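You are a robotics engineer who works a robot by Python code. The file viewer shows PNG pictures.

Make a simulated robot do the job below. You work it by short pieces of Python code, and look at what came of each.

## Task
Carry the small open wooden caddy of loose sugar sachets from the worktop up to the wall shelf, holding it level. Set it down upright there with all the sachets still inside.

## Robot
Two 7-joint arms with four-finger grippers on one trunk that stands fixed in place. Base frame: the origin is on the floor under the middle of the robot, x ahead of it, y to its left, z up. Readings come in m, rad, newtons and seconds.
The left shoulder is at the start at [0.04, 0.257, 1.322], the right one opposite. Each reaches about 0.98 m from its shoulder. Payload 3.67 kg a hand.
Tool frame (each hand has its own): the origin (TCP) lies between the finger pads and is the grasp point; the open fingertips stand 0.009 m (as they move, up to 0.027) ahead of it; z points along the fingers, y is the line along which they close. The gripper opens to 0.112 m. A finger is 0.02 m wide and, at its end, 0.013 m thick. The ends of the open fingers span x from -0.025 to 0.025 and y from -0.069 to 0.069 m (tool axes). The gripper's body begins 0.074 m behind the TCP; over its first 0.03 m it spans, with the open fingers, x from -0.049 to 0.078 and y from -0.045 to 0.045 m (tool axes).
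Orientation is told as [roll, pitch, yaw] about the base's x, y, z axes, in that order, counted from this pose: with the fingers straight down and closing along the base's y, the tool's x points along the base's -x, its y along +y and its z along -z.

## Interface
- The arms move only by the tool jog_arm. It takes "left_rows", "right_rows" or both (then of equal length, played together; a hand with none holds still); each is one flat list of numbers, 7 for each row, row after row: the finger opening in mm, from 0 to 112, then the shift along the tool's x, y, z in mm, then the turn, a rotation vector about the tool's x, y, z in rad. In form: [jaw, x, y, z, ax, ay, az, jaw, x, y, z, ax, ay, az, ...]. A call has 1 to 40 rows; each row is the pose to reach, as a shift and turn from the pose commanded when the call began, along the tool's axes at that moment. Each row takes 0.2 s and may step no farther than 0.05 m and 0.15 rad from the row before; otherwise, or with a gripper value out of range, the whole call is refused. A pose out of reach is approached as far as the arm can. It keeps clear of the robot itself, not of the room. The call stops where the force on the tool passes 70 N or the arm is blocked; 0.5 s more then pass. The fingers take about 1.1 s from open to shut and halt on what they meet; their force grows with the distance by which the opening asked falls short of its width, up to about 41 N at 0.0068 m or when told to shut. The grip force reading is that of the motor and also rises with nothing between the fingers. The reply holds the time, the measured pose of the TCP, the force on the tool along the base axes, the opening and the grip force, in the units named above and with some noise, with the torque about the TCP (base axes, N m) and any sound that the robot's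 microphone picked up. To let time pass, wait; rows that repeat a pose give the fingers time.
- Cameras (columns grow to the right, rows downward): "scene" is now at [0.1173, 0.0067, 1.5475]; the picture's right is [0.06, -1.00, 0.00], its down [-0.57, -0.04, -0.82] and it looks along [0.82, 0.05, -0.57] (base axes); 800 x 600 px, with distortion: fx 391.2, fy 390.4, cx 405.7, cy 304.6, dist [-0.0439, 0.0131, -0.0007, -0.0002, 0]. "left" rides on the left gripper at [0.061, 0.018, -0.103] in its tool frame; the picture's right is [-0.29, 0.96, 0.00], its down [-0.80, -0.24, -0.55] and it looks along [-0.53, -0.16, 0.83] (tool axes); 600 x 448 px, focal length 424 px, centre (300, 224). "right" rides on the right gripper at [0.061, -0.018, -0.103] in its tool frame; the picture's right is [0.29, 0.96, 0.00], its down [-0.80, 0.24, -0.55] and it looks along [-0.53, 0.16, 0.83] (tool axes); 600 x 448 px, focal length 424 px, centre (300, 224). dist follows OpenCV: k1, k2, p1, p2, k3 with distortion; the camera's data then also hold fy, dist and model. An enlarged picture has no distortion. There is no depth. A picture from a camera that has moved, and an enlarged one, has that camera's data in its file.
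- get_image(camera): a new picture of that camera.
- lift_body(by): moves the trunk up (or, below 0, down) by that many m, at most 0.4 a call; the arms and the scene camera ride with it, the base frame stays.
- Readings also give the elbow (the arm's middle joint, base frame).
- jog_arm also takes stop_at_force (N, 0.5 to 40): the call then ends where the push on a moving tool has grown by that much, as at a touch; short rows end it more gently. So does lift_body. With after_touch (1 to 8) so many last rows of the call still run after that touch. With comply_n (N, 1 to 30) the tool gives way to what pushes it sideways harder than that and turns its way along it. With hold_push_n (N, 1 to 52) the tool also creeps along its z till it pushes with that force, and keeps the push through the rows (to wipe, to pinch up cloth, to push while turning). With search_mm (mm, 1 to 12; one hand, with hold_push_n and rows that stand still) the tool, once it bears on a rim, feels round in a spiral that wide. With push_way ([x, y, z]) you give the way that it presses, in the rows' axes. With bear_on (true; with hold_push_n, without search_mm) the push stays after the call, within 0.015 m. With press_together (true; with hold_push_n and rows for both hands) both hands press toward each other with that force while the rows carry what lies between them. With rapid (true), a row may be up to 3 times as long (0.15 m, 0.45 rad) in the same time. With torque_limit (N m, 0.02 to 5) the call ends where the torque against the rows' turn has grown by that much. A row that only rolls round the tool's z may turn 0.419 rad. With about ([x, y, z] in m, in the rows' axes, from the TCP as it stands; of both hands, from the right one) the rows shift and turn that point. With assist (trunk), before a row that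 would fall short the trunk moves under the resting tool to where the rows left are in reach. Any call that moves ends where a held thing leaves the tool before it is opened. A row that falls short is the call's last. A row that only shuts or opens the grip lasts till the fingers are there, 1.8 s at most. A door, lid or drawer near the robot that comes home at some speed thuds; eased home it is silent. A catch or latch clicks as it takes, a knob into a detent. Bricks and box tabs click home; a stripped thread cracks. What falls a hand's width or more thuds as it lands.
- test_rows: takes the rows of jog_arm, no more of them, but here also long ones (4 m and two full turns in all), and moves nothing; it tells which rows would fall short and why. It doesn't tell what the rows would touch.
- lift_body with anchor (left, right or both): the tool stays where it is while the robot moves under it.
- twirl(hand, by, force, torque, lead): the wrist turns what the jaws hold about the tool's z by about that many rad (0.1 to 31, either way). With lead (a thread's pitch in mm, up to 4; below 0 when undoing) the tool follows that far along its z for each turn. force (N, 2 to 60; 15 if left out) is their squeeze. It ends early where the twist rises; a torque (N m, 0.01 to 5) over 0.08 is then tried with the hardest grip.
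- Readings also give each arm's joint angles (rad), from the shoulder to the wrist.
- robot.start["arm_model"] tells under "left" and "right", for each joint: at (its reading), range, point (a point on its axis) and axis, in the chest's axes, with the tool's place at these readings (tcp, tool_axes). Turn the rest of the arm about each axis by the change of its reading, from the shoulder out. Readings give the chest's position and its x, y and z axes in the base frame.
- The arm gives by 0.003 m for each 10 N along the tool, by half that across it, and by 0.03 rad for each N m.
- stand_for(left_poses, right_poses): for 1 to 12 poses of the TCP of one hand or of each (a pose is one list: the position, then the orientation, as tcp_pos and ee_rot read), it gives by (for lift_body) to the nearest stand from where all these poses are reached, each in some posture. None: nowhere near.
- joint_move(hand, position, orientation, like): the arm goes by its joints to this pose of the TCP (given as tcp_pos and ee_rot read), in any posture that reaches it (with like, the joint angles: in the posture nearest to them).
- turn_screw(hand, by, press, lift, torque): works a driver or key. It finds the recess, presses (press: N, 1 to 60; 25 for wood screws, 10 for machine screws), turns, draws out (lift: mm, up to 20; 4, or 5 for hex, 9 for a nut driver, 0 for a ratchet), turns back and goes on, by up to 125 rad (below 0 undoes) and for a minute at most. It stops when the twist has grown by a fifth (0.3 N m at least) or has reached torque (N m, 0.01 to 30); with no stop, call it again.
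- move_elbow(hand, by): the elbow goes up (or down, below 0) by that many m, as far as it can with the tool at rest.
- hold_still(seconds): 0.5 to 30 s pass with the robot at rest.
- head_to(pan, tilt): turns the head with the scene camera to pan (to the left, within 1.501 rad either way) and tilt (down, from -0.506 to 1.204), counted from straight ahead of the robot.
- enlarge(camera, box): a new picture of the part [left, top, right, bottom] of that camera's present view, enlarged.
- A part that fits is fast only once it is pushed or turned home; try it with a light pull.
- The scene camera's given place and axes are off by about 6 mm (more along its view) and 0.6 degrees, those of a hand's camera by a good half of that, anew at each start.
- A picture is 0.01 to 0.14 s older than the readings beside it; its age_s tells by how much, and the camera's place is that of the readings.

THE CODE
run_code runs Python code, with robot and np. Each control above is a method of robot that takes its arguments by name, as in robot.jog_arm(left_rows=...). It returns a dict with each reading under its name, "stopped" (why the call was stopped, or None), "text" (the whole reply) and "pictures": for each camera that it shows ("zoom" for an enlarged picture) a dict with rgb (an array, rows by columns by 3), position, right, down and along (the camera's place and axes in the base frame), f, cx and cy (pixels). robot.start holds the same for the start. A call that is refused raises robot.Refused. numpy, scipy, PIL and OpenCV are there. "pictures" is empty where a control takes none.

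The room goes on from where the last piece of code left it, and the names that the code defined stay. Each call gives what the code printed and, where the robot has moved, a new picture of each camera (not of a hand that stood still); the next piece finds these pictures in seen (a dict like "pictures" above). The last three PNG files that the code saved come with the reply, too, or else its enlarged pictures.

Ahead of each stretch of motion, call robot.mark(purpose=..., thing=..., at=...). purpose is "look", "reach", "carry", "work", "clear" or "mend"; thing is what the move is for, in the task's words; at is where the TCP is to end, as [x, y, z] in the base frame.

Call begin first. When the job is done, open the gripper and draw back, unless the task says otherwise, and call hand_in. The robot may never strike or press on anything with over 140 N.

Request:
begin()

```text
The code runs in /workdir/runs/start0.
clock: 0.0
left_tcp_pos: [0.366, 0.226, 1.595]
left_ee_rot: [-0.003, 0.0, 0.001]
left_wrist_force: [-0.9, 0.2, 0.4]
left_moment: [-0.01, -0.01, 0.0]
left_grip_width: 0.1119
left_grip_force: 0.0
left_joint angles: [-0.073, 2.531, 0.848, 1.513, -0.501, 2.011, -2.445]
left_elbow: [0.0826, 0.4401, 1.6215]
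right_tcp_pos: [0.3363, -0.1021, 1.6211]
right_ee_rot: [0.003, -0.001, 0.001]
right_wrist_force: [0.8, -0.5, -0.6]
right_moment: [0.01, -0.02, 0.02]
right_grip_width: 0.1121
right_grip_force: 0.1
right_joint angles: [2.965, 0.422, -2.054, 1.395, -0.391, 2.011, -2.213]
right_elbow: [0.1102, -0.3743, 1.6437]
trunk travel left (down, up): [-0.442, 0.072]
chest position: [0.0039, 0.0009, 1.3207]
chest axes: [[1.0, 0.0, -0.0028], [0.0, 1.0, -0.0005], [0.0028, 0.0005, 1.0]]
head pan, tilt: [0.063, 0.602]
at 0 s; pictures: scene, right, left
```

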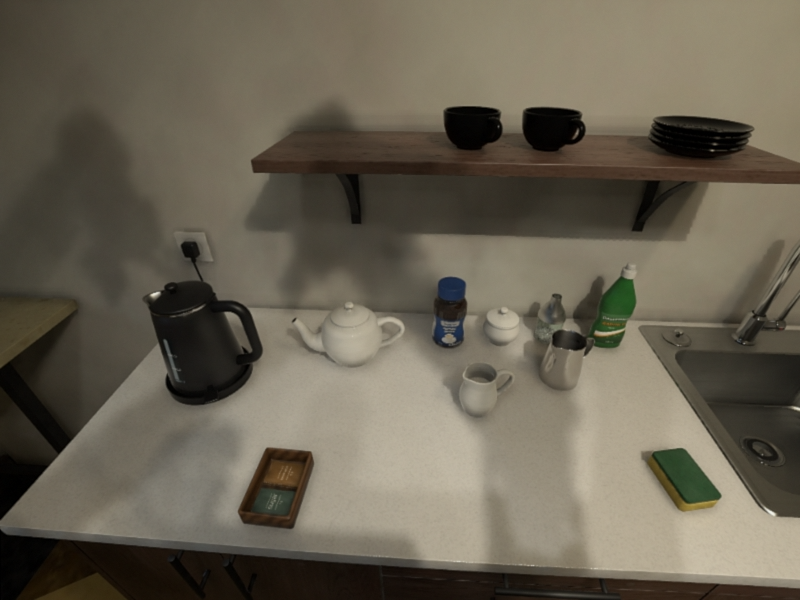

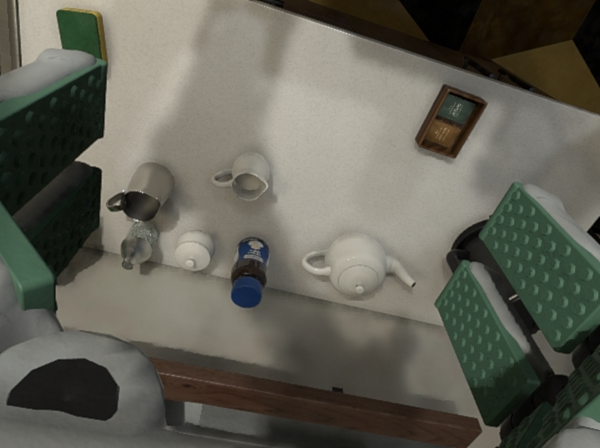

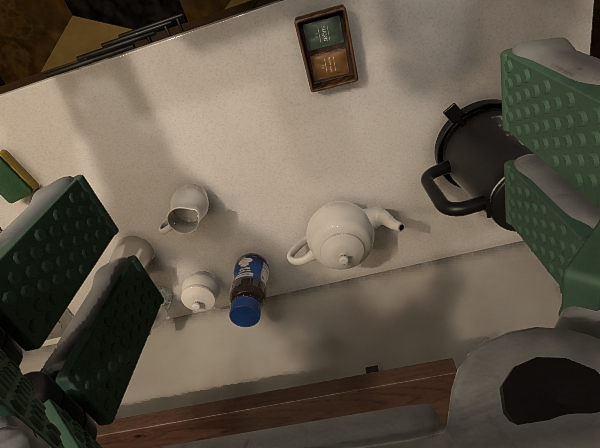

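```python
import json
print(robot.start.keys())
for k,v in robot.start['pictures'].items():
    print(k,{a:b for a,b in v.items() if a!='rgb'})
print(robot.start['arm_model'])
z1=robot.enlarge(camera='scene',box=[215,430,335,540])
z2=robot.enlarge(camera='left',box=[270,0,390,105])
z3=robot.enlarge(camera='right',box=[395,70,510,170])
for z in (z1,z2,z3):
    print({a:(b if a!='rgb' else b.shape) for a,b in z['pictures']['zoom'].items()})
```

```text
dict_keys(['stopped', 'text', 'clock', 'left_tcp_pos', 'left_ee_rot', 'left_wrist_force', 'left_moment', 'left_grip_width', 'left_grip_force', 'left_joint angles', 'left_elbow', 'right_tcp_pos', 'right_ee_rot', 'right_wrist_force', 'right_moment', 'right_grip_width', 'right_grip_force', 'right_joint angles', 'right_elbow', 'trunk travel left (down, up)', 'chest position', 'chest axes', 'head pan, tilt', 'pictures', 'arm_model'])
scene {'position': array([0.1173, 0.0067, 1.5475]), 'right': array([ 6.32e-02, -9.98e-01,  3.00e-04]), 'down': array([-0.5672, -0.0362, -0.8228]), 'along': array([ 0.8212,  0.0518, -0.5683]), 'f': 391.2, 'cx': 405.7, 'cy': 304.6, 'fy': 390.4, 'dist': array([-0.0439,  0.0131, -0.0007, -0.0002,  0.    ]), 'model': 'radial', 'age_s': 0.034}
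right {'position': array([ 0.2741, -0.1205,  1.7245]), 'right': array([-2.874e-01,  9.578e-01, -2.000e-04]), 'down': array([0.7966, 0.239 , 0.5553]), 'along': array([ 0.5319,  0.1593, -0.8316]), 'f': 424.0, 'cx': 300.0, 'cy': 224.0, 'age_s': 0.052}
left {'position': array([0.3033, 0.2459, 1.6965]), 'right': array([ 0.2892,  0.9573, -0.0012]), 'down': array([ 0.7974, -0.2402,  0.5536]), 'along': array([ 0.5297, -0.161 , -0.8328]), 'f': 424.0, 'cx': 300.0, 'cy': 224.0, 'age_s': 0.029}
{'left': {'at': [-0.07261, 2.53055, 0.84788, 1.51285, -0.50073, 2.01079, -2.44503], 'range': [[-1.15192, 2.96706], [-0.40143, 2.56563], [-2.56563, 2.56563], [0.03491, 2.51327], [-2.86234, 2.86234], [-2.00713, 2.00713], [-3.00197, 3.00197]], 'point': [[0.0363, 0.1804, 0.0011], [0.0363, 0.2559, 0.0011], [0.0424, 0.3163, 0.0873], [0.0787, 0.4375, 0.3008], [0.1678, 0.383, 0.3813], [0.3559, 0.2254, 0.498], [0.3561, 0.2254, 0.443]], 'axis': [[0.0, -1.0, -0.0005], [0.9976, 0.0, -0.0698], [-0.0572, -0.5733, -0.8173], [0.7215, 0.5421, -0.4307], [-0.6922, 0.5801, -0.4293], [0.6411, 0.7674, 0.0033], [-0.005, -0.0001, 1.0]], 'slides': [False, False, False, False, False, False, False], 'tcp': [0.357, 0.2254, 0.2765], 'tool_axes': [[-1.0, -0.0006, -0.005], [-0.0006, 1.0, 0.0001], [0.005, 0.0001, -1.0]]}, 'right': {'at': [2.96514, 0.42254, -2.05425, 1.39504, -0.39183, 2.01027, -2.21343], 'range': [[-1.15192, 2.96706], [-0.40143, 2.56563], [-2.56563, 2.56563], [0.03491, 2.51327], [-2.86234, 2.86234], [-2.00713, 2.00713], [-3.00197, 3.00197]], 'point': [[0.0363, -0.1817, 0.0009], [0.0363, -0.2572, 0.0009], [0.053, -0.3005, 0.0956], [0.1086, -0.3754, 0.3255], [0.1797, -0.3005, 0.4076], [0.3265, -0.1041, 0.5245], [0.3268, -0.1039, 0.4695]], 'axis': [[0.0, -1.0, -0.0005], [0.9849, 0.0001, -0.1729], [0.1577, -0.4105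, 0.8981], [-0.8391, 0.4238, 0.341], [0.5401, 0.7232, 0.4304], [-0.8001, 0.5999, -0.0039], [0.0065, 0.0021, -1.0]], 'slides': [False, False, False, False, False, False, False], 'tcp': [0.3279, -0.1036, 0.303], 'tool_axes': [[-1.0, 0.0007, -0.0065], [0.0007, 1.0, 0.0021], [0.0065, 0.0021, -1.0]]}}
{'position': array([0.1173, 0.0067, 1.5475]), 'right': array([ 6.32e-02, -9.98e-01,  3.00e-04]), 'down': array([-0.5672, -0.0362, -0.8228]), 'along': array([ 0.8212,  0.0518, -0.5683]), 'f': 2044.0, 'cx': 1095.7, 'cy': -661.1, 'age_s': 0.034, 'rgb': (602, 800, 3)}
{'position': array([0.3033, 0.2459, 1.6965]), 'right': array([ 0.2892,  0.9573, -0.0012]), 'down': array([ 0.7974, -0.2402,  0.5536]), 'along': array([ 0.5297, -0.161 , -0.8328]), 'f': 1809.2, 'cx': 172.0, 'cy': 955.7, 'age_s': 0.029, 'rgb': (448, 600, 3)}
{'position': array([ 0.2741, -0.1205,  1.7245]), 'right': array([-2.874e-01,  9.578e-01, -2.000e-04]), 'down': array([0.7966, 0.239 , 0.5553]), 'along': array([ 0.5319,  0.1593, -0.8316]), 'f': 1899.7, 'cx': -383.2, 'cy': 689.9, 'age_s': 0.052, 'rgb': (448, 600, 3)}
at 0 s; pictures: 002_zoom.png, 003_zoom.png, 004_zoom.png
```

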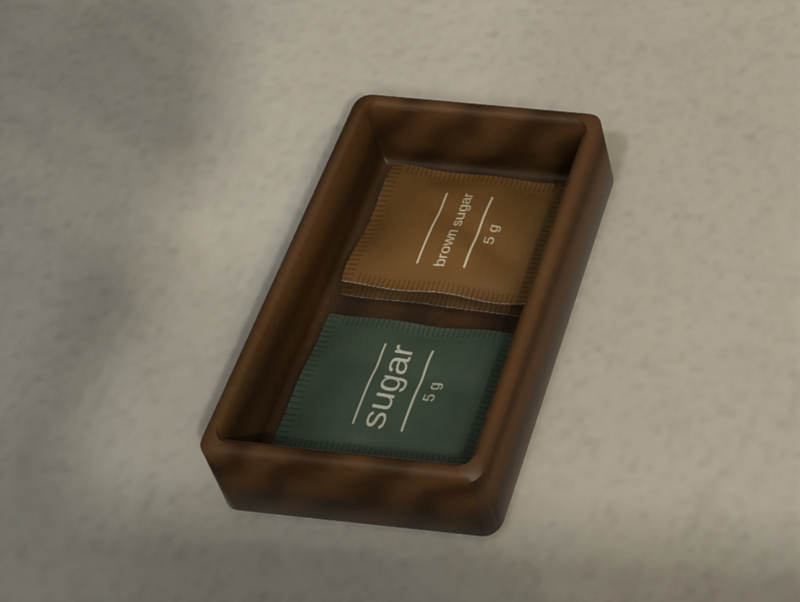

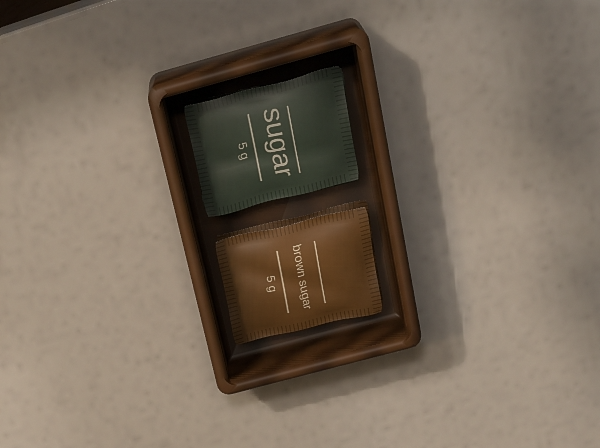

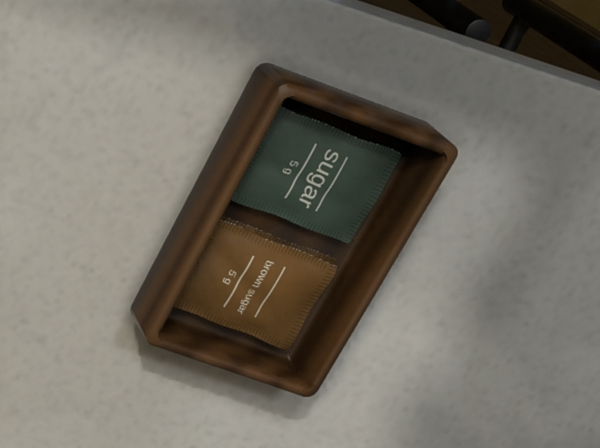

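```python
import cv2
from PIL import Image
from scipy.spatial.transform import Rotation as Rot
from scipy.optimize import least_squares
def ray(c,u,v):
    fy=c.get('fy',c['f'])
    if 'dist' in c:
        K=np.array([[c['f'],0,c['cx']],[0,fy,c['cy']],[0,0,1]])
        x,y=cv2.undistortPoints(np.array([[[u,v]]],float),K,np.array(c['dist']))[0,0]
    else:
        x,y=(u-c['cx'])/c['f'],(v-c['cy'])/fy
    d=x*np.array(c['right'])+y*np.array(c['down'])+np.array(c['along'])
    return np.array(c['position']),d/np.linalg.norm(d)
def proj(c,P):
    P=np.atleast_2d(P)-c['position']
    X=np.stack([P@c['right'],P@c['down'],P@c['along']],1)
    fy=c.get('fy',c['f'])
    K=np.array([[c['f'],0,c['cx']],[0,fy,c['cy']],[0,0,1]])
    return cv2.projectPoints(X,np.zeros(3),np.zeros(3),K,np.array(c.get('dist',np.zeros(5)),float))[0][:,0]
def tri(*obs):
    A=np.zeros((3,3));b=np.zeros(3);rs=[]
    for c,u,v in obs:
        o,d=ray(c,u,v);M=np.eye(3)-np.outer(d,d);A+=M;b+=M@o;rs.append((o,M))
    p=np.linalg.solve(A,b)
    return p,[round(float(np.linalg.norm(M@(p-o))),4) for o,M in rs]
def onz(c,u,v,z):
    o,d=ray(c,u,v);return o+d*(z-o[2])/d[2]
np.set_printoptions(precision=4,suppress=True)
S,L,R=[z['pictures']['zoom'] for z in (z1,z2,z3)]
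cs={'FL':[(361,93),(423,344),(314,399)],'FR':[(600,115),(221,397),(144,341)],'NR':[(495,482),(148,87),(277,78)],'NL':[(199,447),(365,26),(460,148)]}
for k,(a,b,c) in cs.items():
    print(k,tri((S,*a),(L,*b),(R,*c)), tri((L,*b),(R,*c)))
print('bottom NR',tri((S,498,537),(R,262,61)))
print('bottom NL',tri((S,229,508),(R,432,121),(L,358,17)))
s1=robot.enlarge(camera='scene',box=[235,95,455,245])
s2=robot.enlarge(camera='left',box=[340,330,490,440])
s3=robot.enlarge(camera='right',box=[320,340,500,448])
```

```text
FL (array([0.5308, 0.2855, 0.937 ]), [0.0009, 0.0038, 0.0046]) (array([0.5302, 0.2849, 0.9402]), [0.0042, 0.0042])
FR (array([0.5271, 0.2002, 0.9378]), [0.001, 0.0036, 0.0044]) (array([0.5269, 0.1996, 0.9401]), [0.004, 0.004])
NR (array([0.4076, 0.2039, 0.9314]), [0.0025, 0.0049, 0.0043]) (array([0.4071, 0.2049, 0.9329]), [0.0044, 0.0044])
NL (array([0.4101, 0.2896, 0.9373]), [0.0005, 0.0043, 0.0047]) (array([0.4101, 0.2893, 0.9388]), [0.0045, 0.0045])
bottom NR (array([0.414 , 0.2116, 0.8869]), [0.0022, 0.0022])
bottom NL (array([0.4102, 0.2899, 0.9015]), [0.0009, 0.0041, 0.0035])
at 0 s; pictures: 005_zoom.png, 006_zoom.png, 007_zoom.png
```

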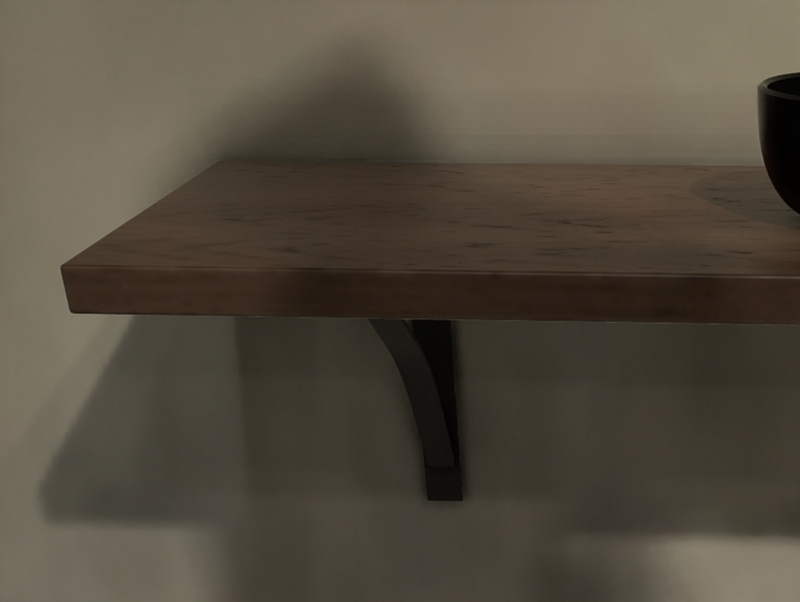

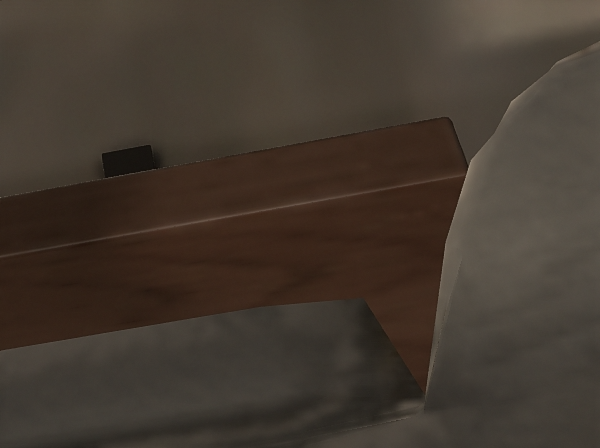

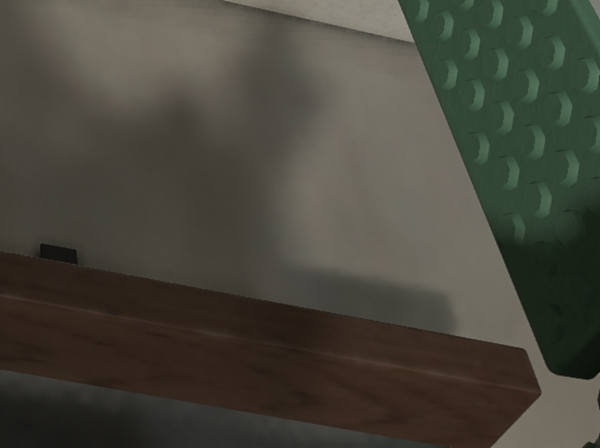

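```python
S2,L2,R2=[z['pictures']['zoom'] for z in (s1,s2,s3)]
S0,L0,R0=[robot.start['pictures'][k] for k in ('scene','left','right')]
print('shelf top front left',tri((S2,61,265),(L2,469,174),(R2,542,393)))
print('shelf bottom front left',tri((S2,71,313),(L2,449,116),(R2,526,349)))
print('bracket bottom L',tri((S2,428,501),(L2,151,145),(R2,76,249)))
print('bracket bottom R',tri((S2,462,501),(L2,102,153),(R2,41,243)))
print('teapot knob',tri((S0,349.5,305),(L0,344,261),(R0,360,290)))
print('teapot spout',tri((S0,295,320),(L0,401,227),(R0,413,284)))
print('coffee lid',tri((S0,452,283),(L0,245,314),(R0,246,294)))
for z in (1.32,1.33,1.34,1.35):
    print(z,onz(S2,61,265,z),onz(S2,222,159,z),onz(S2,799,277,z),onz(S2,760,166,z),onz(S0,470,149,z),onz(S0,799,170,z))
for p in [(0,527),(400,558),(799,583),(250,308),(420,313),(640,321),(208,385),(352,352),(480,405)]:
    print(p,onz(S0,*p,0.90))
```

```text
shelf top front left (array([0.7589, 0.3008, 1.3816]), [0.0018, 0.0025, 0.0026])
shelf bottom front left (array([0.7596, 0.3014, 1.3604]), [0.0016, 0.0025, 0.0028])
bracket bottom L (array([0.999 , 0.1927, 1.1693]), [0.0011, 0.0037, 0.0037])
bracket bottom R (array([0.9974, 0.1689, 1.1705]), [0.0013, 0.0043, 0.0042])
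teapot knob (array([0.8248, 0.1776, 1.0517]), [0.0008, 0.0034, 0.0037])
teapot spout (array([0.8013, 0.2989, 1.02  ]), [0.0009, 0.0041, 0.0035])
coffee lid (array([ 0.885 , -0.0507,  1.0761]), [0.0041, 0.0065, 0.0032])
1.32 [1.0004 0.4139 1.32  ] [1.3373 0.4134 1.32  ] [ 1.0019 -0.0459  1.32  ] [ 1.3373 -0.0283  1.32  ] [ 1.1299 -0.0879  1.32  ] [ 1.0178 -0.7989  1.32  ]
1.33 [0.9616 0.396  1.33  ] [1.2837 0.3955 1.33  ] [ 0.963  -0.0436  1.33  ] [ 1.2837 -0.0268  1.33  ] [ 1.0854 -0.0837  1.33  ] [ 0.9782 -0.7635  1.33  ]
1.34 [0.9228 0.3781 1.34  ] [1.2301 0.3776 1.34  ] [ 0.9241 -0.0413  1.34  ] [ 1.2301 -0.0252  1.34  ] [ 1.0409 -0.0796  1.34  ] [ 0.9387 -0.7281  1.34  ]
1.35 [0.884  0.3602 1.35  ] [1.1764 0.3598 1.35  ] [ 0.8852 -0.039   1.35  ] [ 1.1764 -0.0237  1.35  ] [ 0.9963 -0.0754  1.35  ] [ 0.8991 -0.6926  1.35  ]
(0, 527) [0.373  0.6839 0.9   ]
(400, 558) [0.3766 0.0315 0.9   ]
(799, 583) [ 0.3732 -0.5527  0.9   ]
(250, 308) [1.0067 0.5142 0.9   ]
(420, 313) [1.0138 0.0228 0.9   ]
(640, 321) [ 1.0136 -0.5905  0.9   ]
(208, 385) [0.7038 0.492  0.9   ]
(352, 352) [0.8376 0.1855 0.9   ]
(480, 405) [ 0.6866 -0.1161  0.9   ]
at 0 s; pictures: none, as the robot has not moved
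```

```python
RB=np.diag([-1.,1,-1])
def Rof(e): return Rot.from_euler('xyz',e).as_matrix()@RB
def eof(Rm): return Rot.from_matrix(Rm@RB).as_euler('xyz')
def mkrows(p0,R0_,poses):
    rows=[]
    for jaw,p,Rm in poses:
        rows+= [float(jaw)]+list(map(float,1000*R0_.T@(np.array(p)-p0)))+list(map(float,Rot.from_matrix(R0_.T@Rm).as_rotvec()))
    return rows
pc=np.array(robot.start['left_tcp_pos']);Rc=Rof(robot.start['left_ee_rot'])
print(pc,robot.start['left_ee_rot'])
for a in (25,30,35,40,45):
    e=[0,-np.radians(a),-0.037];Rg=Rof(e)
    g=np.array([0.469,0.245,0.933]);pl=np.array([0.86,0.17,1.413])
    poses=[(112,g-0.1*Rg[:,2],Rg),(112,g,Rg),(80,g+[0,0,0.15],Rg),(80,[0.62,0.21,1.45],Rg),(80,pl+[0,0,0.04],Rg),(80,pl,Rg)]
    t=robot.test_rows(left_rows=mkrows(pc,Rc,poses))
    print(a,t['text'])
    print('  ',robot.stand_for(left_poses=[list(map(float,p))+list(map(float,e)) for _,p,_ in poses])['text'])
```

```text
[0.366 0.226 1.595] [-0.003, 0.0, 0.001]
25 left hand would fall short: row 5, 6 (row 5: joint 2 at its end (1 is at the shoulder); short by 0.175 m and 0.0 rad; no clear posture reaches the last pose from here; it does with the tool turned by [-0.017, -0.524, 0.0] rad about the base axes; with assist the robot looks for a place from which the rows are in reach)
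   by: None
30 left hand would fall short: row 1, 2, 5, 6 (row 1: joint 4 at its end (1 is at the shoulder); short by 0.182 m and 0.175 rad; the last pose is in reach with the trunk moved by 0.05 m; with assist the robot looks for a place from which the rows are in reach)
   by: None
35 left hand would fall short: row 1, 2, 3, 5, 6 (row 1: joint 4 at its end (1 is at the shoulder); short by 0.223 m and 0.244 rad; another posture of the arm reaches the last pose; with assist the robot looks for a place from which the rows are in reach)
   by: None
40 left hand would fall short: row 1, 2, 3, 4, 5, 6 (row 1: joint 4 at its end (1 is at the shoulder); short by 0.254 m and 0.314 rad; another posture of the arm reaches the last pose; with assist the robot looks for a place from which the rows are in reach)
   by: None
45 left hand would fall short: row 1, 2, 3, 4, 5, 6 (row 1: joint 4 at its end (1 is at the shoulder); short by 0.278 m and 0.384 rad; another posture of the arm reaches the last pose; with assist the robot looks for a place from which the rows are in reach)
   by: None
at 0 s; pictures: scene
```

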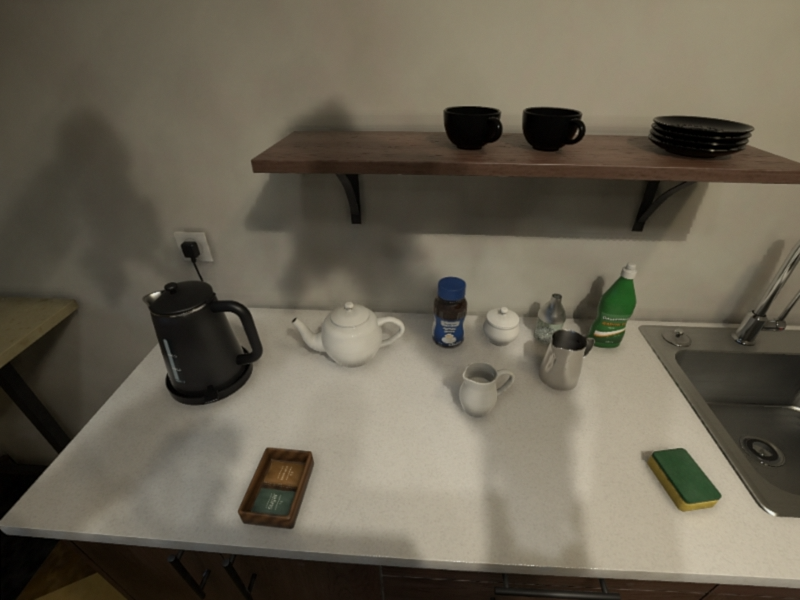

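```python
AM=robot.start['arm_model']['left']
q0=np.array(AM['at']);rng=np.array(AM['range']);PT=np.array(AM['point']);AX=np.array(AM['axis']);AX/=np.linalg.norm(AX,axis=1)[:,None]
CP=np.array(robot.start['chest position']);CA=np.array(robot.start['chest axes']).T
def fk(q,dz=0):
    Rm=np.eye(3);t=np.zeros(3);pts=[]
    for i in range(7):
        pts.append(Rm@PT[i]+t)
        Ri=Rot.from_rotvec(AX[i]*(q[i]-q0[i])).as_matrix();ti=PT[i]-Ri@PT[i]
        t=Rm@ti+t;Rm=Rm@Ri
    p=Rm@np.array(AM['tcp'])+t;Rt=Rm@np.array(AM['tool_axes']).T
    c=CP+[0,0,dz]
    return CA@p+c,CA@Rt,np.array(pts)@CA.T+c
print(fk(q0))
def ik(p,Rm,qs,dz=0,w=0.003):
    def f(q):
        a,b,_=fk(q,dz);return np.r_[a-p,0.3*Rot.from_matrix(b@Rm.T).as_rotvec(),w*(q-qs)]
    s=least_squares(f,np.clip(qs,rng[:,0]+0.031,rng[:,1]-0.031),bounds=(rng[:,0]+0.03,rng[:,1]-0.03),max_nfev=60)
    return s.x,np.linalg.norm(s.fun[:6])
for q4 in (0.035,0.3,0.6,1,2,2.51):
    q=q0.copy();q[3]=q4;P=fk(q)[2];print(q4,np.linalg.norm(P[5]-P[1]))
rs=np.random.RandomState(0)
a=40;e=[0,-np.radians(a),-0.037];Rg=Rof(e)
for name,p in (('grasp',g),('place',pl)):
    print(name)
    out=[]
    for i in range(25):
        q,err=ik(p,Rg,rs.uniform(rng[:,0],rng[:,1]),w=0.001)
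        if err<1e-3: out.append(np.r_[q,fk(q)[2][3]])
    for o in sorted(out,key=lambda o:o[-1]): print(np.round(o,2))
```

```text
(array([0.3617, 0.2264, 1.5961]), array([[-1.    , -0.0006,  0.0022],
       [-0.0006,  1.    , -0.0004],
       [-0.0022, -0.0004, -1.    ]]), array([[0.0402, 0.1813, 1.3216],
       [0.0402, 0.2568, 1.3216],
       [0.0465, 0.3172, 1.4077],
       [0.0834, 0.4386, 1.6211],
       [0.1728, 0.3841, 1.7013],
       [0.3612, 0.2265, 1.8176],
       [0.3612, 0.2265, 1.7626]]))
0.035 0.7520994574297021
0.3 0.7523536196498025
0.6 0.7367986698447309
1 0.6905491798576386
2 0.4620448764573064
2.51 0.2983063708480178
grasp
[-0.35 -0.37  0.09  2.32 -0.08 -1.25 -0.37 -0.04  0.13  1.  ]
[-0.35 -0.37  0.09  2.32 -0.08 -1.25 -0.37 -0.04  0.13  1.  ]
[-0.31  0.51 -0.19  2.32  0.13 -1.23  0.47 -0.02  0.42  1.02]
[-0.3   0.57 -0.21  2.32  0.14 -1.22  0.52 -0.02  0.44  1.03]
[-0.29  0.61 -0.23  2.32  0.15 -1.22  0.56 -0.01  0.45  1.03]
[-0.18  0.86 -0.38  2.32  0.19 -1.18  0.8   0.03  0.51  1.08]
[ 0.2   1.16 -0.82  2.32  0.24 -1.11  1.16  0.09  0.57  1.17]
[ 0.47  1.23 -1.1   2.32  0.25 -1.08  1.27  0.12  0.58  1.2 ]
[ 1.33  1.24 -2.    2.32  0.26 -1.02  1.55  0.18  0.58  1.27]
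[-1.12  2.28  0.38  2.32  0.22 -0.91  2.08  0.27  0.51  1.4 ]
place
[ 1.58 -0.06 -0.17  0.67  0.12 -1.55  0.12  0.39  0.23  1.36]
[ 1.59 -0.01 -0.28  0.67  0.24 -1.55  0.16  0.39  0.24  1.36]
[ 1.6   0.01 -0.36  0.67 -2.83  1.54 -2.96  0.39  0.25  1.36]
[ 1.62  0.05 -0.48  0.67  0.43 -1.53  0.22  0.39  0.26  1.37]
[ 1.62  0.05 -0.47  0.67 -2.72  1.53 -2.93  0.39  0.26  1.37]
[ 1.72  0.17 -0.91  0.67  0.85 -1.44  0.33  0.38  0.29  1.39]
[ 1.76  0.2  -1.05  0.67  0.98 -1.41  0.36  0.38  0.3   1.4 ]
[ 1.76  0.2  -1.05  0.67  0.98 -1.41  0.36  0.38  0.3   1.4 ]
[ 2.04  0.23 -1.85  0.67 -1.43  1.18 -2.73  0.36  0.31  1.47]
[ 2.1   0.21 -2.06  0.67  1.92 -1.12  0.39  0.35  0.3   1.49]
[ 2.15  0.18 -2.21  0.67 -1.07  1.07 -2.77  0.34  0.29  1.5 ]
[ 2.15  0.18 -2.22  0.67 -1.06  1.07 -2.77  0.34  0.29  1.5 ]
[ 2.19 -0.37  2.37  0.67  0.94  1.04  2.96  0.33  0.15  1.5 ]
[ 2.19 -0.37  2.37  0.67 -2.21 -1.04 -0.18  0.33  0.15  1.5 ]
[ 2.21 -0.35  2.44  0.67  0.86  1.02  2.97  0.33  0.15  1.5 ]
[ 2.21 -0.35  2.44  0.67  0.86  1.02  2.97  0.33  0.15  1.5 ]
at 0 s; pictures: none, as the robot has not moved
```

```python
pre=np.array([0.478,0.245,1.015])
for a in (35,38,40):
    e=[0,-np.radians(a),-0.037]
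    for nm,p in (('pre',pre),('g',g),('up',[0.53,0.235,1.15]),('hi',[0.64,0.2,1.46]),('over',pl+[0,0,0.035]),('pl',pl)):
        print(a,nm,robot.stand_for(left_poses=[list(map(float,p))+list(map(float,e))])['text'])
e=[0,-np.radians(40),-0.037];Rg=Rof(e)
for qs in ([-0.3,0.55,-0.2,2.32,0.14,-1.22,0.5],[-0.18,0.86,-0.38,2.32,0.19,-1.18,0.8],[0.2,1.16,-0.82,2.32,0.24,-1.11,1.16],[-0.3,1.3,-0.2,2.32,0.24,-1.11,1.16]):
    qp,err=ik(pre,Rg,np.array(qs));print(qp,err)
    for s in np.linspace(0,1,9):
        p,Rm,P=fk(q0+(qp-q0)*s);print('   ',p,Rm[:,2],P[3])
```

```text
35 pre by: 0.0
35 g by: 0.0
35 up by: 0.0
35 hi by: 0.0
35 over by: None
35 pl by: None
38 pre by: 0.0
38 g by: 0.0
38 up by: 0.0
38 hi by: 0.0
38 over by: None
38 pl by: None
40 pre by: 0.0
40 g by: 0.0
40 up by: 0.0
40 hi by: 0.0
40 over by: None
40 pl by: None
[-0.1639  0.559  -0.163   2.4291  0.2415 -1.4503  0.4863] 1.788301617293966e-05
    [0.3617 0.2264 1.5961] [ 0.0022 -0.0004 -1.    ] [0.0834 0.4386 1.6211]
    [0.4344 0.2382 1.5527] [ 0.145  -0.4721 -0.8695] [0.0851 0.5086 1.5649]
    [0.5019 0.2556 1.5268] [ 0.324  -0.7849 -0.5282] [0.0835 0.5625 1.4927]
    [0.5635 0.2941 1.4985] [ 0.5422 -0.8311 -0.1239] [0.0786 0.5966 1.4092]
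    [0.6124 0.3483 1.4415] [ 0.7686 -0.6209  0.1541] [0.0707 0.6085 1.3198]
    [0.6368 0.3923 1.3422] [ 0.9424 -0.2861  0.1732] [0.0602 0.5972 1.2304]
    [0.6246 0.3948 1.213 ] [ 0.9977 -0.01   -0.0678] [0.048  0.5635 1.1471]
    [0.57   0.3408 1.0905] [ 0.8947  0.0785 -0.4398] [0.035  0.5096 1.0752]
    [0.478 0.245 1.015] [ 0.6424 -0.0238 -0.766 ] [0.0226 0.4389 1.0197]
[-0.0631  0.8797 -0.3037  2.4291  0.3555 -1.3624  0.7735] 1.71794215032446e-05
    [0.3617 0.2264 1.5961] [ 0.0022 -0.0004 -1.    ] [0.0834 0.4386 1.6211]
    [0.4309 0.2309 1.5516] [ 0.1314 -0.4403 -0.8882] [0.0831 0.4988 1.5749]
    [0.4963 0.2407 1.524 ] [ 0.2978 -0.7502 -0.5903] [0.0814 0.548  1.5167]
    [0.5576 0.2696 1.4959] [ 0.5071 -0.8316 -0.2266] [0.0787 0.5837 1.4491]
    [0.6088 0.3148 1.443 ] [ 0.7323 -0.6799  0.0391] [0.0751 0.6039 1.3751]
    [0.6372 0.3551 1.3506] [ 0.9146 -0.3961  0.0815] [0.0708 0.6077 1.2984]
    [0.6289 0.3626 1.2267] [ 0.9843 -0.1331 -0.1158] [0.0661 0.5947 1.2227]
    [0.5749 0.3223 1.1022] [ 0.8928 -0.0059 -0.4504] [0.0613 0.5655 1.1516]
    [0.478 0.245 1.015] [ 0.6424 -0.0238 -0.766 ] [0.0564 0.5216 1.0887]
[ 0.3116  1.218  -0.7195  2.429   0.4526 -1.226   1.1017] 1.8230013363442267e-05
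    [0.3617 0.2264 1.5961] [ 0.0022 -0.0004 -1.    ] [0.0834 0.4386 1.6211]
    [0.4249 0.2339 1.5537] [ 0.1337 -0.3972 -0.908 ] [0.0724 0.4887 1.5857]
    [0.4869 0.2462 1.5246] [ 0.3036 -0.6902 -0.6569] [0.0641 0.532  1.5413]
    [0.5464 0.273  1.4942] [ 0.507  -0.7922 -0.3396] [0.0596 0.5668 1.4893]
    [0.5972 0.3113 1.4419] [ 0.7175 -0.6902 -0.0938] [0.0595 0.5916 1.4318]
    [0.6281 0.343  1.3536] [ 0.8868 -0.4608 -0.0348] [0.0644 0.6055 1.3711]
    [0.6246 0.3457 1.2344] [ 0.9552 -0.2279 -0.1891] [0.0742 0.6079 1.3096]
    [0.5749 0.3086 1.1103] [ 0.8746 -0.0828 -0.4778] [0.0886 0.599  1.25  ]
    [0.478 0.245 1.015] [ 0.6424 -0.0238 -0.766 ] [0.1068 0.5793 1.1945]
[ 0.0389  1.0348 -0.4241  2.4291  0.4029 -1.3069  0.916 ] 4.816611508982384e-05
    [0.3617 0.2264 1.5961] [ 0.0022 -0.0004 -1.    ] [0.0834 0.4386 1.6211]
    [0.4287 0.2297 1.5517] [ 0.128  -0.4223 -0.8974] [0.0804 0.4941 1.5798]
    [0.4928 0.2378 1.523 ] [ 0.2914 -0.7273 -0.6214] [0.0774 0.5406 1.5281]
    [0.5535 0.2637 1.4941] [ 0.4964 -0.822  -0.2791] [0.0749 0.5761 1.468 ]
    [0.605  0.3048 1.4422] [ 0.7173 -0.6964 -0.0218] [0.0732 0.599  1.4017]
    [0.6348 0.342  1.3525] [ 0.8986 -0.4378  0.0299] [0.0726 0.6081 1.3321]
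    [0.6284 0.3499 1.2312] [ 0.9718 -0.1848 -0.1463] [0.0731 0.6032 1.262 ]
    [0.5757 0.3142 1.1065] [ 0.8867 -0.0437 -0.4604] [0.0747 0.5842 1.1943]
    [0.478 0.245 1.015] [ 0.6424 -0.0238 -0.766 ] [0.0771 0.5523 1.132 ]
at 0 s; pictures: scene
```

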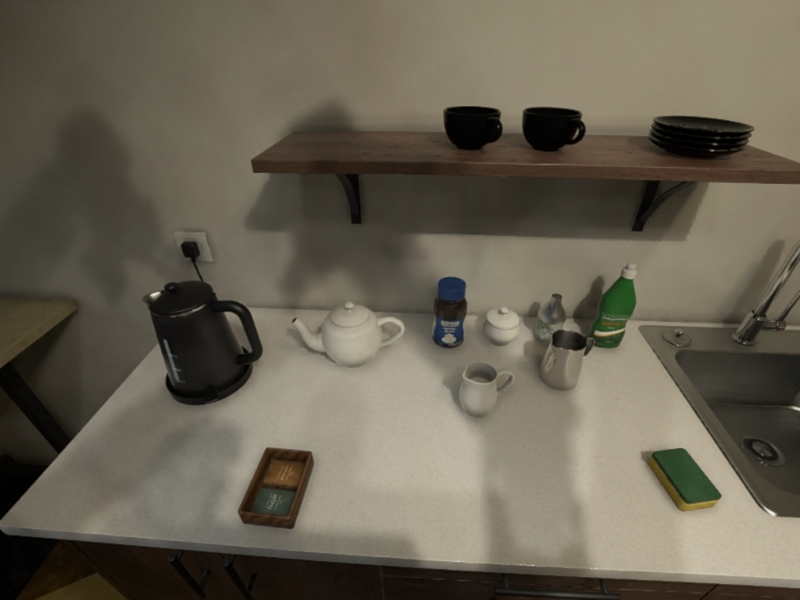

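```python
for a in (35,40,45,50,60):
    e=[0,-np.radians(a),-0.037]
    for y in (0.17,0.22):
        print(a,y,[ (x,robot.stand_for(left_poses=[[x,y,1.415]+list(map(float,e))])['by']) for x in (0.78,0.80,0.82,0.84,0.86,0.88)])
```

```text
35 0.17 [(0.78, 0.0), (0.8, 0.0), (0.82, 0.0), (0.84, None), (0.86, None), (0.88, None)]
35 0.22 [(0.78, 0.0), (0.8, 0.0), (0.82, 0.0), (0.84, None), (0.86, None), (0.88, None)]
40 0.17 [(0.78, 0.0), (0.8, 0.0), (0.82, 0.0), (0.84, 0.0), (0.86, None), (0.88, None)]
40 0.22 [(0.78, 0.0), (0.8, 0.0), (0.82, 0.0), (0.84, 0.0), (0.86, None), (0.88, None)]
45 0.17 [(0.78, 0.0), (0.8, 0.0), (0.82, 0.0), (0.84, 0.0), (0.86, 0.0), (0.88, None)]
45 0.22 [(0.78, 0.0), (0.8, 0.0), (0.82, 0.0), (0.84, 0.0), (0.86, 0.0), (0.88, None)]
50 0.17 [(0.78, 0.0), (0.8, 0.0), (0.82, 0.0), (0.84, 0.0), (0.86, 0.0), (0.88, 0.0)]
50 0.22 [(0.78, 0.0), (0.8, 0.0), (0.82, 0.0), (0.84, 0.0), (0.86, 0.0), (0.88, 0.0)]
60 0.17 [(0.78, 0.0), (0.8, 0.0), (0.82, 0.0), (0.84, 0.0), (0.86, 0.0), (0.88, 0.0)]
60 0.22 [(0.78, 0.0), (0.8, 0.0), (0.82, 0.0), (0.84, 0.0), (0.86, 0.0), (0.88, 0.0)]
at 0 s; pictures: scene
```

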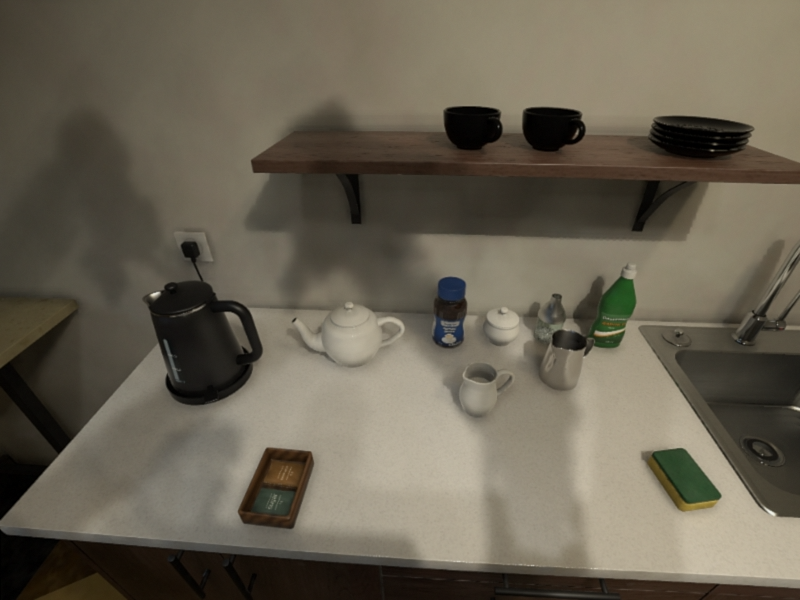

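```python
A=np.radians(44)
e=[0.0,float(-A),-0.037];Rg=Rof(e)
pre=np.array([0.482,0.245,1.005])
qp,err=ik(pre,Rg,np.array([0.2,1.12,-0.65,2.42,0.42,-1.25,1.05]));print(qp,err,fk(qp)[2][3])
print('kettle handle',tri((S0,259,350),(L0,424,180)))
robot.mark(purpose='reach',thing='wooden caddy of sugar sachets',at=list(map(float,pre)))
try:
    r=robot.joint_move(hand='left',position=list(map(float,pre)),orientation=e,like=list(map(float,qp)))
    print(r['text'])
except robot.Refused as ex: print('refused',ex)
```

```text
[ 0.162   1.1738 -0.6291  2.4216  0.3144 -1.1807  1.097 ] 1.1469117559913498e-05 [0.0908 0.5737 1.1745]
kettle handle (array([0.7214, 0.3583, 0.9973]), [0.0009, 0.0009])
clock: 7.9
left_tcp_pos: [0.4821, 0.2446, 1.0043]
left_ee_rot: [0.001, -0.771, -0.037]
left_wrist_force: [0.7, 0.2, 0.0]
left_moment: [-0.02, -0.01, 0.02]
left_grip_width: 0.1119
left_grip_force: 0.0
left_joint angles: [0.134, 1.166, -0.604, 2.433, 0.302, -1.19, 1.091]
left_elbow: [0.0874, 0.5727, 1.1724]
right_tcp_pos: [0.3361, -0.1017, 1.621]
right_ee_rot: [0.001, 0.001, 0.001]
right_wrist_force: [-0.2, 0.3, 0.0]
right_moment: [0.03, -0.01, -0.01]
right_grip_width: 0.1121
right_grip_force: 0.0
right_joint angles: [2.965, 0.422, -2.054, 1.395, -0.391, 2.012, -2.213]
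right_elbow: [0.1102, -0.3743, 1.6437]
trunk travel left (down, up): [-0.442, 0.072]
chest position: [0.0039, 0.0014, 1.3204]
chest axes: [[1.0, 0.0, -0.0028], [0.0, 1.0, -0.0009], [0.0028, 0.0009, 1.0]]
head pan, tilt: [0.063, 0.602]
at 8 s; pictures: scene, left
```

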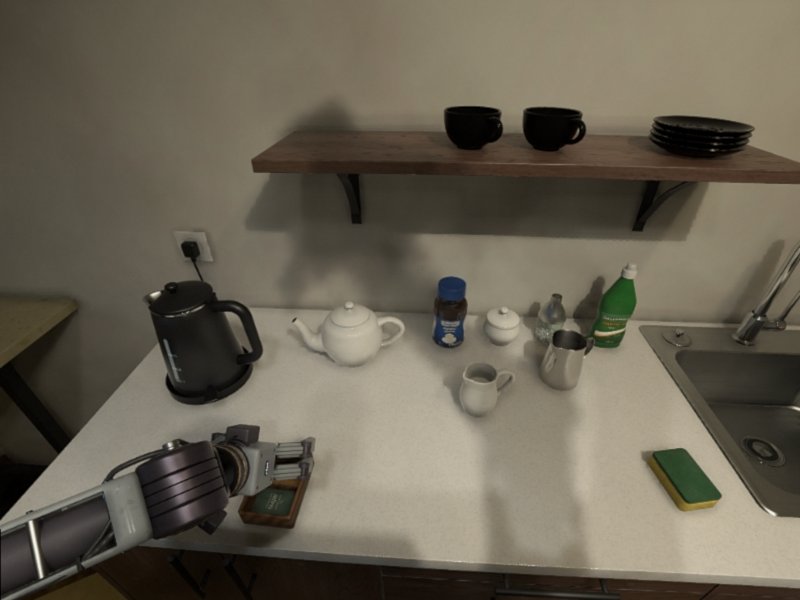

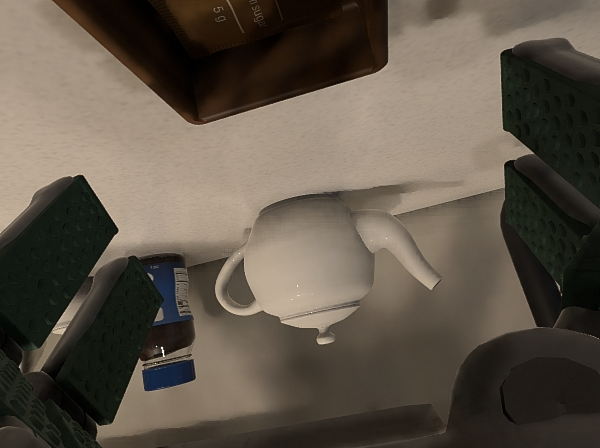

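```python
L1=seen['left'];S1=seen['scene']
print({a:b for a,b in L1.items() if a!='rgb'})
def bright(im,gm=0.55): return (255*(im/255.)**gm).astype(np.uint8)
z4=robot.enlarge(camera='left',box=[160,0,410,187]);L3=z4['pictures']['zoom']
Image.fromarray(bright(L3['rgb'])).resize((1200,896),Image.LANCZOS).save('a.png')
Image.fromarray(bright(S['rgb'])).resize((1600,1204),Image.LANCZOS).save('b.png')
Image.fromarray(np.hstack([bright(L['rgb']),bright(R['rgb'])])).resize((2400,896),Image.LANCZOS).crop((200,0,2200,896)).save('c.png')
print('FL',tri((L1,388,68),(L,423,344)),tri((L1,388,68),(S,361,93)))
print('FR',tri((L1,194,127),(L,221,397)),tri((L1,194,127),(S,600,115)))
print('knob',tri((S0,349.5,305),(L0,344,261),(R0,360,290),(L1,326,339)))
print('spout',tri((S0,295,320),(L0,401,227),(R0,413,284),(L1,436,284)))
```

```text
{'position': array([0.3667, 0.2681, 1.0367]), 'right': array([0.2413, 0.949 , 0.2025]), 'down': array([ 0.1792, -0.2487,  0.9519]), 'along': array([ 0.9538, -0.1934, -0.2301]), 'f': 424.0, 'cx': 300.0, 'cy': 224.0, 'age_s': 0.053}
FL (array([0.5241, 0.2845, 0.9464]), [0.0004, 0.0004]) (array([0.5256, 0.283 , 0.9445]), [0.0015, 0.0015])
FR (array([0.521 , 0.2004, 0.9465]), [0.0, 0.0]) (array([0.5223, 0.1991, 0.9448]), [0.001, 0.001])
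knob (array([0.8226, 0.1772, 1.0542]), [0.0014, 0.0033, 0.0038, 0.0007])
spout (array([0.7987, 0.2981, 1.0232]), [0.0003, 0.004, 0.004, 0.0014])
at 8 s; pictures: a.png, b.png, c.png
```

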